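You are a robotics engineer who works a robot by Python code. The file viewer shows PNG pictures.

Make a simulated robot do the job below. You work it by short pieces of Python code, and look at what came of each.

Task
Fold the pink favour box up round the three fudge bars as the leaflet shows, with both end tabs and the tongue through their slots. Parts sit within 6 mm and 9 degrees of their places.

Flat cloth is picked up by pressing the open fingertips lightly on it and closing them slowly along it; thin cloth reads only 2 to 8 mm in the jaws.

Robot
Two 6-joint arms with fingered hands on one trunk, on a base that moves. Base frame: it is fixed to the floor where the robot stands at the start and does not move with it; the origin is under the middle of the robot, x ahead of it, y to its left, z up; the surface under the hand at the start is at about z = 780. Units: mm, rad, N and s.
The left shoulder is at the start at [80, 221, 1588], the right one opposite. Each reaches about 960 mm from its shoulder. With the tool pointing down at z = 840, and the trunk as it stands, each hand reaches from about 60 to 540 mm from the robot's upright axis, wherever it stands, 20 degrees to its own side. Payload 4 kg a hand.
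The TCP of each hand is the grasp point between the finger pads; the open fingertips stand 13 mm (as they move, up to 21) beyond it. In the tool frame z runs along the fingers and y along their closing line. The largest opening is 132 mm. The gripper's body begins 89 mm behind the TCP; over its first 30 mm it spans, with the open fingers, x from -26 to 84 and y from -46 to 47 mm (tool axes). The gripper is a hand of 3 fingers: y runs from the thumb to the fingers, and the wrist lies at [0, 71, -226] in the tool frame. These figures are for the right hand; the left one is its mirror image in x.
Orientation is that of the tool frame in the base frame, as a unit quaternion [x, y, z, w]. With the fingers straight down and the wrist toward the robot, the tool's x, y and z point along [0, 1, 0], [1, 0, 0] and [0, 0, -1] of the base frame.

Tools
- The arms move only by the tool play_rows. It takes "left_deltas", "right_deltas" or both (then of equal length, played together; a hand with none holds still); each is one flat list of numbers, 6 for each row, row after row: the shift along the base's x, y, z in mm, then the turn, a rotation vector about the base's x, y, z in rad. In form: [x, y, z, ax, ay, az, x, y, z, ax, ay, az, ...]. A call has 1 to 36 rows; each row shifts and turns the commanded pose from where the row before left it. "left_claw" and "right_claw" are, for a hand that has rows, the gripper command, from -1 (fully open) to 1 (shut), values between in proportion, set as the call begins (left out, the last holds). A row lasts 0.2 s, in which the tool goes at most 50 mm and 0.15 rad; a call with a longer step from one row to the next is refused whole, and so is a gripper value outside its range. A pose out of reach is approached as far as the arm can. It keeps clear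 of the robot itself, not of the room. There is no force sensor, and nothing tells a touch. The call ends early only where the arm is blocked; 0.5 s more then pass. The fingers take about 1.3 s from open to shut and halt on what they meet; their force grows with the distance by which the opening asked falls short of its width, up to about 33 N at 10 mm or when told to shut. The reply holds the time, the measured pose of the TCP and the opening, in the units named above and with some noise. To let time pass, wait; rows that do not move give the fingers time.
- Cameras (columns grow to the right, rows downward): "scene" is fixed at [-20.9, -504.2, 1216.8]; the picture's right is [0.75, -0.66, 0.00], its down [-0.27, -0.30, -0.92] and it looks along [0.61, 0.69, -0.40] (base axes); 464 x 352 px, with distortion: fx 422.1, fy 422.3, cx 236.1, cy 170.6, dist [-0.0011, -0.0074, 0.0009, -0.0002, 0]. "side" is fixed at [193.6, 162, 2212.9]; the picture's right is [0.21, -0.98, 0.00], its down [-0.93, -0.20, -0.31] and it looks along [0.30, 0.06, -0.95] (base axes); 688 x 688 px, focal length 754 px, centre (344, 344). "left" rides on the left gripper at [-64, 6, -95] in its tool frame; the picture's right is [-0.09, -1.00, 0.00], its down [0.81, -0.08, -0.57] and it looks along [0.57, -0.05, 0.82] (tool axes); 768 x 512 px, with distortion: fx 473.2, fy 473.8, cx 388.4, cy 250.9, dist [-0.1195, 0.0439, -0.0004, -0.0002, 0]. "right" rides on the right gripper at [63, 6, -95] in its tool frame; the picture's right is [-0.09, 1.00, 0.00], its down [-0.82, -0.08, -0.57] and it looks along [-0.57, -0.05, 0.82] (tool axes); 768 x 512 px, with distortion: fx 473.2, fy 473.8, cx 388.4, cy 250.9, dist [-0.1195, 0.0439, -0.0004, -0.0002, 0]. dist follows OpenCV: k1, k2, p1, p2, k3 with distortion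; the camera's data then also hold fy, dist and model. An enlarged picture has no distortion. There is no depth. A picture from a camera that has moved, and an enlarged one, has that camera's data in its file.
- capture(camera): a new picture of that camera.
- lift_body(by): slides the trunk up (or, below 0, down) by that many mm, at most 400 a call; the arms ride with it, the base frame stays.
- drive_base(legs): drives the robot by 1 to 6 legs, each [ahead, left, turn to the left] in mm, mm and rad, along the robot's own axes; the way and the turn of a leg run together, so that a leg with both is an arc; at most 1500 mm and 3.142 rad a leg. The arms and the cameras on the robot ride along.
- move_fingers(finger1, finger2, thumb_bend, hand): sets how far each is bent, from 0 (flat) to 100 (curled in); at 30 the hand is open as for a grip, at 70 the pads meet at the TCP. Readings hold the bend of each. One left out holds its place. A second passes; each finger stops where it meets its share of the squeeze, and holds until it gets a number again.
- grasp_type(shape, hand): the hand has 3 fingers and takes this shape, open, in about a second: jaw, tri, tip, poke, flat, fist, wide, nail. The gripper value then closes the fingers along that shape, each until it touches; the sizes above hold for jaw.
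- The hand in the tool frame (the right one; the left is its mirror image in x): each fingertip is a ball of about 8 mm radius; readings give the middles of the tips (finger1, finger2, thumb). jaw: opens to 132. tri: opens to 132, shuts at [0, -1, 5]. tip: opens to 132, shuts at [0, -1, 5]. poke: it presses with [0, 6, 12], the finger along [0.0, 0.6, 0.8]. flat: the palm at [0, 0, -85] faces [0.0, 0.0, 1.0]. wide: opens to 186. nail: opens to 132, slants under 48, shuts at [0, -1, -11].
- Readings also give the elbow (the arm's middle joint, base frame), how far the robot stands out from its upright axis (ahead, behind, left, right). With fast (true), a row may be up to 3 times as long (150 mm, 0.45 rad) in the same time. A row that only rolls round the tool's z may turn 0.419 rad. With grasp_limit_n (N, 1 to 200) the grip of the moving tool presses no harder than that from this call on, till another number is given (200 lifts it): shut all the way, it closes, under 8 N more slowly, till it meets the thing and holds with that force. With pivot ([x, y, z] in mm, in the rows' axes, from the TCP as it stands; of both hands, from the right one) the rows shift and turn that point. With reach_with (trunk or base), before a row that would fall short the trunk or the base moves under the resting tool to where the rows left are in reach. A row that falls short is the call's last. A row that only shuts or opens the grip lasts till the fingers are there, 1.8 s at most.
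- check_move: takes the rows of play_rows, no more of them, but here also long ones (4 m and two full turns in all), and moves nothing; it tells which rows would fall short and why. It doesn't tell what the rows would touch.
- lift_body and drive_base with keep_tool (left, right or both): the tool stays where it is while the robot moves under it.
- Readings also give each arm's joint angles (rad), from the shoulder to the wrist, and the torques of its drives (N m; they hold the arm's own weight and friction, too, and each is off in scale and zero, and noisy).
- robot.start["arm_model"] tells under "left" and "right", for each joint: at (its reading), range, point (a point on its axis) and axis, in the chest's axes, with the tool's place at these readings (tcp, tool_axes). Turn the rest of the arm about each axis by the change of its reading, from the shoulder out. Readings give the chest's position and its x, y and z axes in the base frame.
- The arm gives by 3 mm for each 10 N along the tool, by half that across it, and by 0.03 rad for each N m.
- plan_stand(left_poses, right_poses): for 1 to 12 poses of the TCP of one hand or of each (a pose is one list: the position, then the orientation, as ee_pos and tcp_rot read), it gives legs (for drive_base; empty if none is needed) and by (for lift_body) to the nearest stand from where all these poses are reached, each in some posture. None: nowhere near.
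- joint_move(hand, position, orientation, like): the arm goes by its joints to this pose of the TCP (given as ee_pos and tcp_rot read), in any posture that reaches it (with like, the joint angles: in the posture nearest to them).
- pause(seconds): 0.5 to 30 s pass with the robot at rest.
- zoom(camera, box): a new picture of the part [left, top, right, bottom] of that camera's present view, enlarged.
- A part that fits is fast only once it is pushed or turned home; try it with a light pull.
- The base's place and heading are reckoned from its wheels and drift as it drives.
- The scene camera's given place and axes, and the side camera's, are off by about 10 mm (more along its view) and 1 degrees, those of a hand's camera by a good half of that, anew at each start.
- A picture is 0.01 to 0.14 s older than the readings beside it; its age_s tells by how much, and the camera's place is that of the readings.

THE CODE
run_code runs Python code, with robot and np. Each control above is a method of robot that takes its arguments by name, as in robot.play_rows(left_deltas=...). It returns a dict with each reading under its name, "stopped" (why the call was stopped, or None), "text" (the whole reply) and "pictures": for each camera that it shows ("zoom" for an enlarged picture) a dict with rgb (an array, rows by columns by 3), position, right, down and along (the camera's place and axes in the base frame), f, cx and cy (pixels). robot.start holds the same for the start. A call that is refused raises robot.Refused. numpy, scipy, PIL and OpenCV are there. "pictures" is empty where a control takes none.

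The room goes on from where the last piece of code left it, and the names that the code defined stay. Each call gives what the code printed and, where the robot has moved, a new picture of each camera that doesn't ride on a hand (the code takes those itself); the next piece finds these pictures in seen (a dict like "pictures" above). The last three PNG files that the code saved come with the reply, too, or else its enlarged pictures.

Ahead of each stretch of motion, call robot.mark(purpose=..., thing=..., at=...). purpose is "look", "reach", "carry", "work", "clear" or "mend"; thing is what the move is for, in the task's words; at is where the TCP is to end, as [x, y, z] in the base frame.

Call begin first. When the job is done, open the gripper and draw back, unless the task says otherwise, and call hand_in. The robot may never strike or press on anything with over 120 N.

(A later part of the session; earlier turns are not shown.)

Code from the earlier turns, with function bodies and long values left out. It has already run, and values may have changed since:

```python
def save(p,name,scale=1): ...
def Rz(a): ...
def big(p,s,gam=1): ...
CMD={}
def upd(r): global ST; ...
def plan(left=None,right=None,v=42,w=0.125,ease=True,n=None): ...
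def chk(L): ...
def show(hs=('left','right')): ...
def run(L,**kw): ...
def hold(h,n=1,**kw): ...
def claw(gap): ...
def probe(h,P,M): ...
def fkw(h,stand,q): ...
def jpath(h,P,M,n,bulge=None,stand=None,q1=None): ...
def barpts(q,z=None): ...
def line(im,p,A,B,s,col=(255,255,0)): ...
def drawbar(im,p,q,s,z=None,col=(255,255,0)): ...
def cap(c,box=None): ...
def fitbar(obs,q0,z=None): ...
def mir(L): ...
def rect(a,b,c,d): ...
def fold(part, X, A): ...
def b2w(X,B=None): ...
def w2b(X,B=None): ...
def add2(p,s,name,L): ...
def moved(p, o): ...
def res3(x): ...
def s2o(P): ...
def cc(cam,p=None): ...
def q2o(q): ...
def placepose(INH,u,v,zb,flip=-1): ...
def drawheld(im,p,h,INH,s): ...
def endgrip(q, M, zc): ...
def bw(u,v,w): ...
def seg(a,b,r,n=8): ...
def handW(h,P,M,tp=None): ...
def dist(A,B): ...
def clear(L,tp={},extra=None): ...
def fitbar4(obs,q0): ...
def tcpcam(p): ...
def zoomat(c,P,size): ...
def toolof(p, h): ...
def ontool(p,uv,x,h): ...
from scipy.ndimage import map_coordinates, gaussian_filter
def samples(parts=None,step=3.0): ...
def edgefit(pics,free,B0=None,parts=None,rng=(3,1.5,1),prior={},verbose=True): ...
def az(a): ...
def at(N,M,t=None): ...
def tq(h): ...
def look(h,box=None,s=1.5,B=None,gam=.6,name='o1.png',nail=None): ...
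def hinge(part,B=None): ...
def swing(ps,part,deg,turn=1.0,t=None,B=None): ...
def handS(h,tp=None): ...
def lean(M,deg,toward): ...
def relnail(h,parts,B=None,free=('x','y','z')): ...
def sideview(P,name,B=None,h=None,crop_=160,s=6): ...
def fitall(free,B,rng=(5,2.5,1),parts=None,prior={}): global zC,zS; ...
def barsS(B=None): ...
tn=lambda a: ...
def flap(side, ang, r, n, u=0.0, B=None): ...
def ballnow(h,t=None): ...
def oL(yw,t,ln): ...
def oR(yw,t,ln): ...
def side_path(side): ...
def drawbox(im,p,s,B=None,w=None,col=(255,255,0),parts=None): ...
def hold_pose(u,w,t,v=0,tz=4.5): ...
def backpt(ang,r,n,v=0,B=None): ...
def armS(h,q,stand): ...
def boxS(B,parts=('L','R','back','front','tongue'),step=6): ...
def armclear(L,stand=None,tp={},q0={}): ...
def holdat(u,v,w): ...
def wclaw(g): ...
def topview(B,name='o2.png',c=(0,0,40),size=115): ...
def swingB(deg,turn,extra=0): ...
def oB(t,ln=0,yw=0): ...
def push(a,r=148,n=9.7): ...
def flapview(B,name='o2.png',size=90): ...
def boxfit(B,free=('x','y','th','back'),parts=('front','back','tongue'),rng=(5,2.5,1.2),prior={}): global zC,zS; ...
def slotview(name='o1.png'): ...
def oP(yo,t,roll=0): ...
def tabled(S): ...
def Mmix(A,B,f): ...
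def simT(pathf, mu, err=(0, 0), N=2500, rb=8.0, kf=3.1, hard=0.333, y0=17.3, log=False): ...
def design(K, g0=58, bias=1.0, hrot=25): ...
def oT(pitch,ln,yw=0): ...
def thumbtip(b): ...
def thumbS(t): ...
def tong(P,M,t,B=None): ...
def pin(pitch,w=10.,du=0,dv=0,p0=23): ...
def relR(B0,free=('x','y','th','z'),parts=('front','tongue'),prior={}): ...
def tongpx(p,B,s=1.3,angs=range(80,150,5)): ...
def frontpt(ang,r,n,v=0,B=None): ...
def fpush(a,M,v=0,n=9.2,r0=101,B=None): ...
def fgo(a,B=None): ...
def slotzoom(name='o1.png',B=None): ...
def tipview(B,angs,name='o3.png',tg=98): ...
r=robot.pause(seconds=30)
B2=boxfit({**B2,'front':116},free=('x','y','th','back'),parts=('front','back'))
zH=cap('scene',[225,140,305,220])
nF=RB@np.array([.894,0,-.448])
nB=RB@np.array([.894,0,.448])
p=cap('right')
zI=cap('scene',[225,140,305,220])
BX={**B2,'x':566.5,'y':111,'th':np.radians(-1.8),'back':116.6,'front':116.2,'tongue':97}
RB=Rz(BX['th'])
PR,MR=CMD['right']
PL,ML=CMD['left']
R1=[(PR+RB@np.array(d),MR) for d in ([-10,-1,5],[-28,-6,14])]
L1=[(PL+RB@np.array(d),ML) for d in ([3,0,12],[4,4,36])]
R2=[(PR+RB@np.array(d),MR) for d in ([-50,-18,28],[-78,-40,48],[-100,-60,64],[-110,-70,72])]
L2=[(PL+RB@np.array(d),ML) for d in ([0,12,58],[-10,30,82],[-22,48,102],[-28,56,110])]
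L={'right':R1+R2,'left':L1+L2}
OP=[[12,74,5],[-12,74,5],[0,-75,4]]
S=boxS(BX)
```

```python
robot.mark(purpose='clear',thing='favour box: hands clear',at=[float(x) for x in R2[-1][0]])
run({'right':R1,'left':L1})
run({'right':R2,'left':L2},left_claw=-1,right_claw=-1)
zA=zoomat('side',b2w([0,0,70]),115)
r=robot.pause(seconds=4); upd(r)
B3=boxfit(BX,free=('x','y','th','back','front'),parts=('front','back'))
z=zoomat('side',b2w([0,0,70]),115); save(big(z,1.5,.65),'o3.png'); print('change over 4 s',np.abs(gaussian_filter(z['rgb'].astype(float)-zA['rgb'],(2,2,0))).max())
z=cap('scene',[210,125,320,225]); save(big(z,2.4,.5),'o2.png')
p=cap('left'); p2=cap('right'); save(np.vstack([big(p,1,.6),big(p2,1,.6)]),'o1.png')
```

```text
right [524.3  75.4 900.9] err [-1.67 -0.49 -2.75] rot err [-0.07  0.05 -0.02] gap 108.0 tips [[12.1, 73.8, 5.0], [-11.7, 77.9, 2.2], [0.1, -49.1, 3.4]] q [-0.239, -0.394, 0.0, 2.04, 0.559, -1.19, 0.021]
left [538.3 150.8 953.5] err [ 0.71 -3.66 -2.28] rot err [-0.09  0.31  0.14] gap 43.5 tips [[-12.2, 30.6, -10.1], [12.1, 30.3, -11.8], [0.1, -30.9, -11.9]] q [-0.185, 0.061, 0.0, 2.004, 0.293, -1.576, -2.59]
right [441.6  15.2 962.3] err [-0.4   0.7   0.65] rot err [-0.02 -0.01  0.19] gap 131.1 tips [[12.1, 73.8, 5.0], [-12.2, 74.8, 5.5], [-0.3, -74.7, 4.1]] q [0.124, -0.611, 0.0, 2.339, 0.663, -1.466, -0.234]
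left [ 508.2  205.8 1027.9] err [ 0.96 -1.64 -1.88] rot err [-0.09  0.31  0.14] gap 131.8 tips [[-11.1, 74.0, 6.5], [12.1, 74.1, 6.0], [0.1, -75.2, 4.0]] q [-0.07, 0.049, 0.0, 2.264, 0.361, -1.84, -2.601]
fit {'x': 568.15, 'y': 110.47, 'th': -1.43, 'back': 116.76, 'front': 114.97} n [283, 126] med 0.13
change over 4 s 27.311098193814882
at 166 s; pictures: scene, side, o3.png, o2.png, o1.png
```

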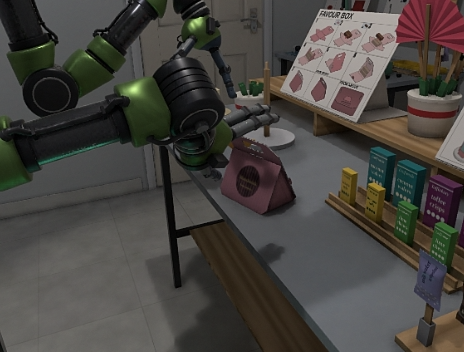

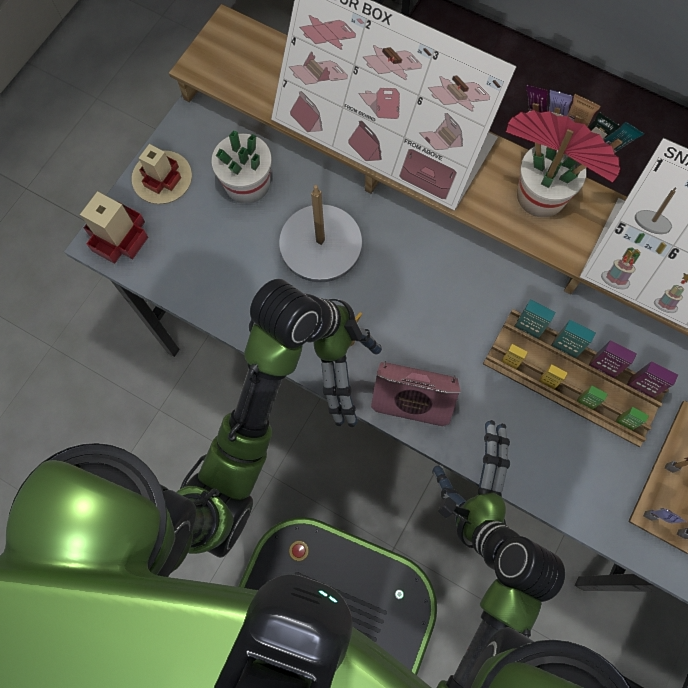

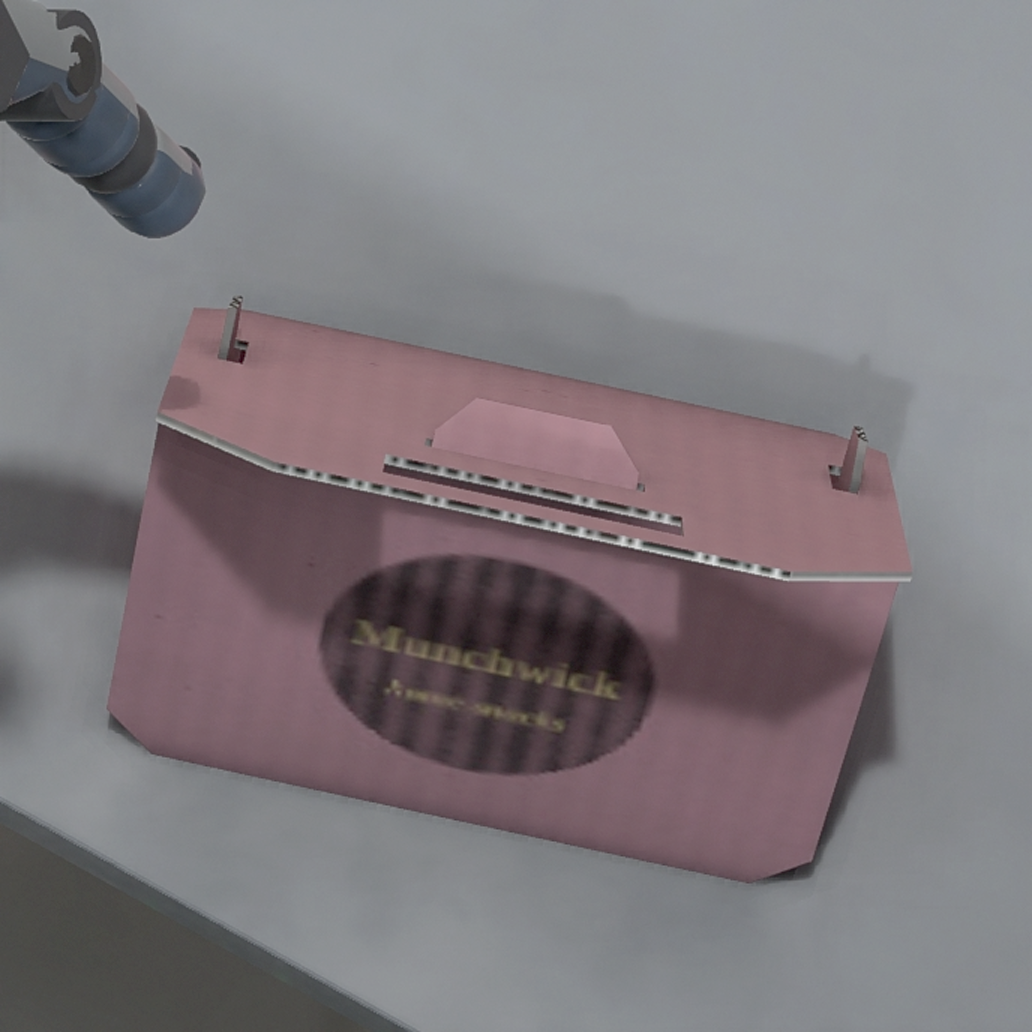

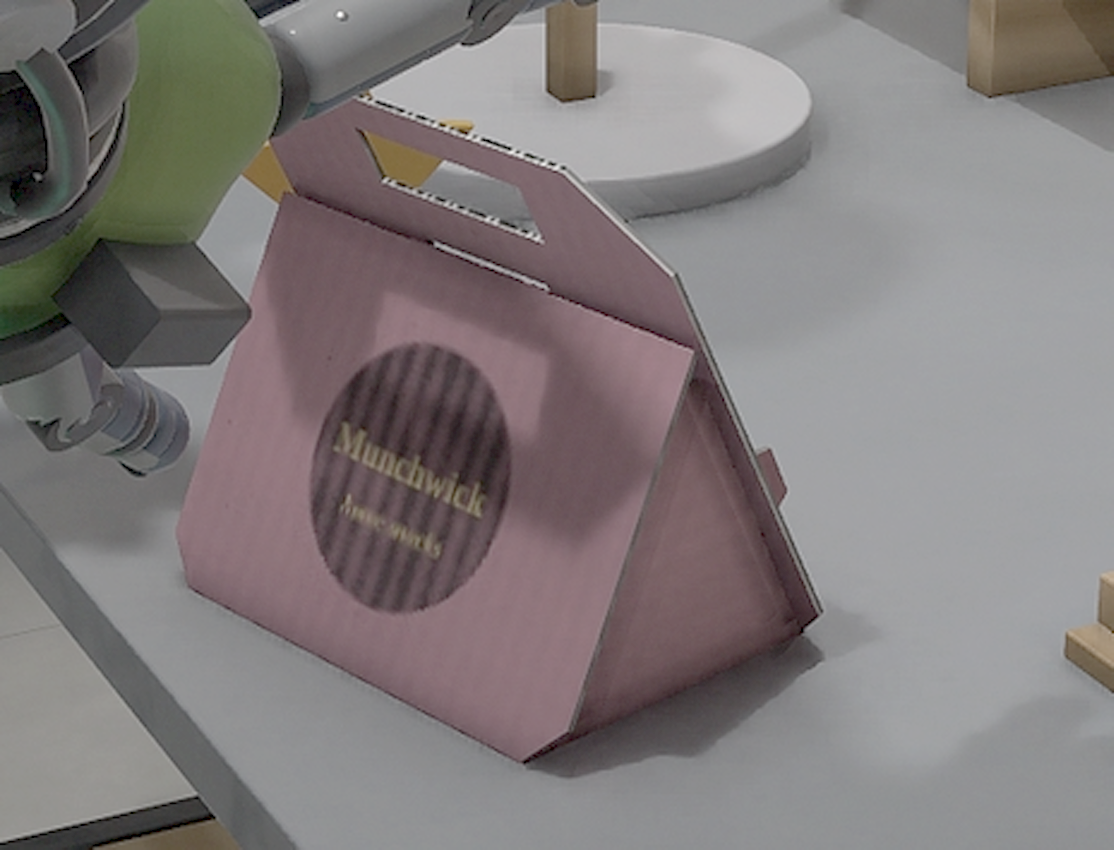

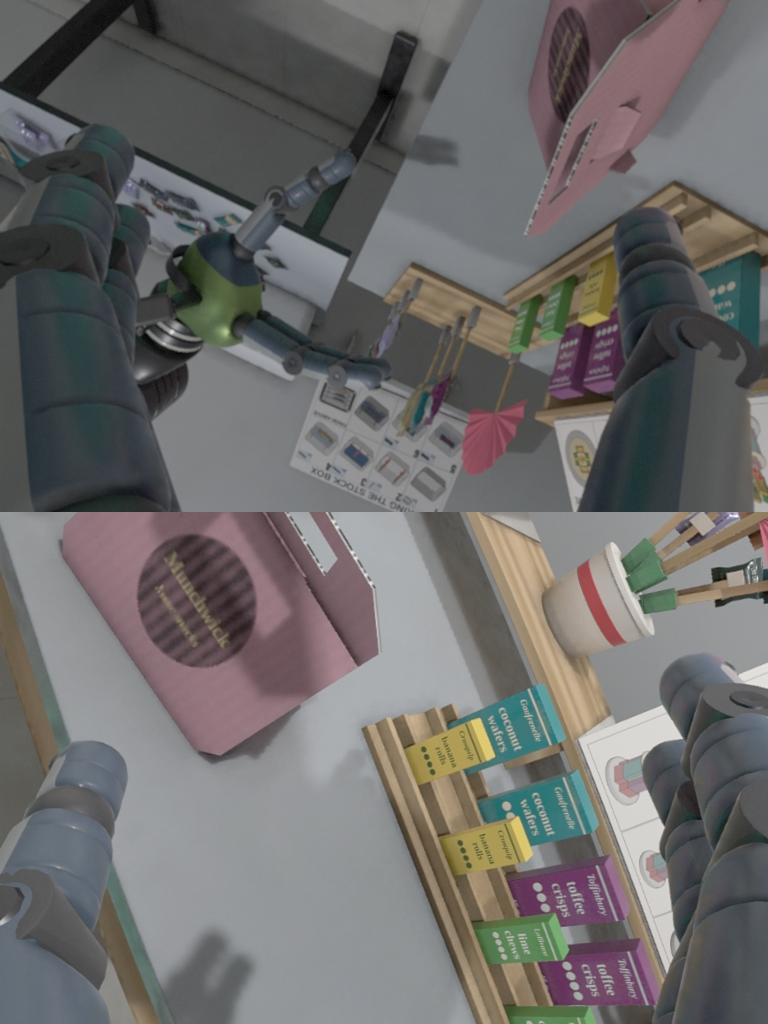

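```python
z=zoomat('side',b2w([0,0,70]),115)
d=np.abs(gaussian_filter(z['rgb'].astype(float)-zA['rgb'],(1,1,0))).max(2)
save(np.hstack([big(zA,1,.65),big(z,1,.65),np.repeat(np.clip(d*6,0,255).astype(np.uint8)[...,None],3,2)])[150:620],'o1.png')
def tipedge(p):
    I=gaussian_filter(p['rgb'].astype(float)[...,0],(1,3)); o=[]
    for x in (335,360,385):
        y0=int(265+(x-318)*.2); g=np.gradient(I[y0-10:y0+10,x]); k=g.argmax(); w=np.clip(g[max(k-2,0):k+3],0,None); o.append(round(y0-10+max(k-2,0)+(w*np.arange(len(w))).sum()/w.sum(),2))
    return o
print(tipedge(zA),tipedge(z))
tipview(B3,(114,115.5,117),name='o3.png',tg=97)
a=robot.start['pictures']['side']['rgb']; b=cap('side')['rgb']; save(np.hstack([a,b]),'o2.png')
```

```text
[np.float64(268.75), np.float64(273.88), np.float64(279.13)] [np.float64(268.73), np.float64(273.88), np.float64(279.12)]
at 166 s; pictures: o3.png, o2.png
```

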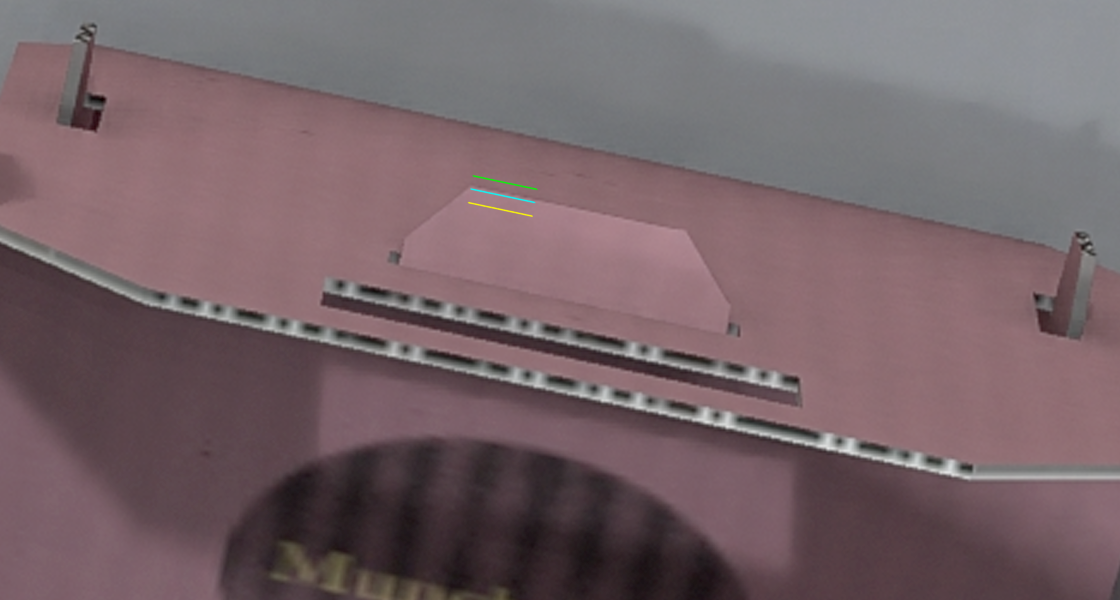

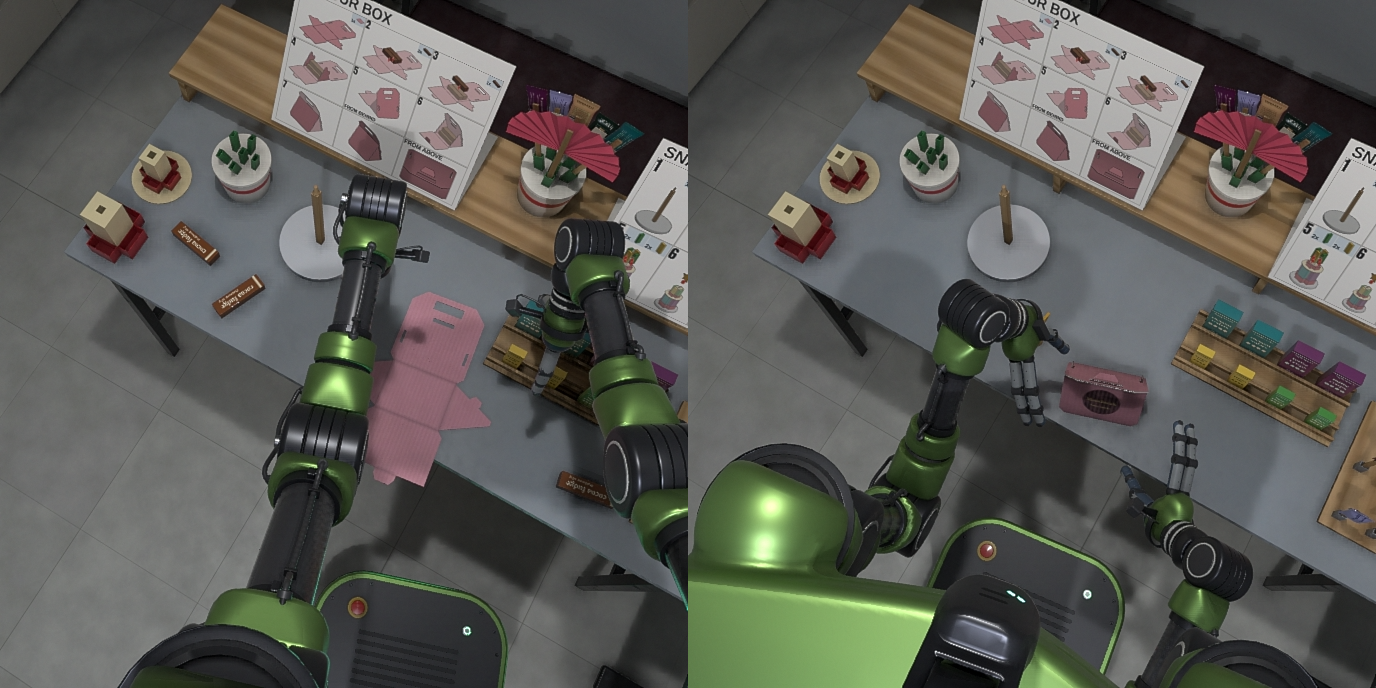

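Request:
hand_in()

```text
Handed in.
```

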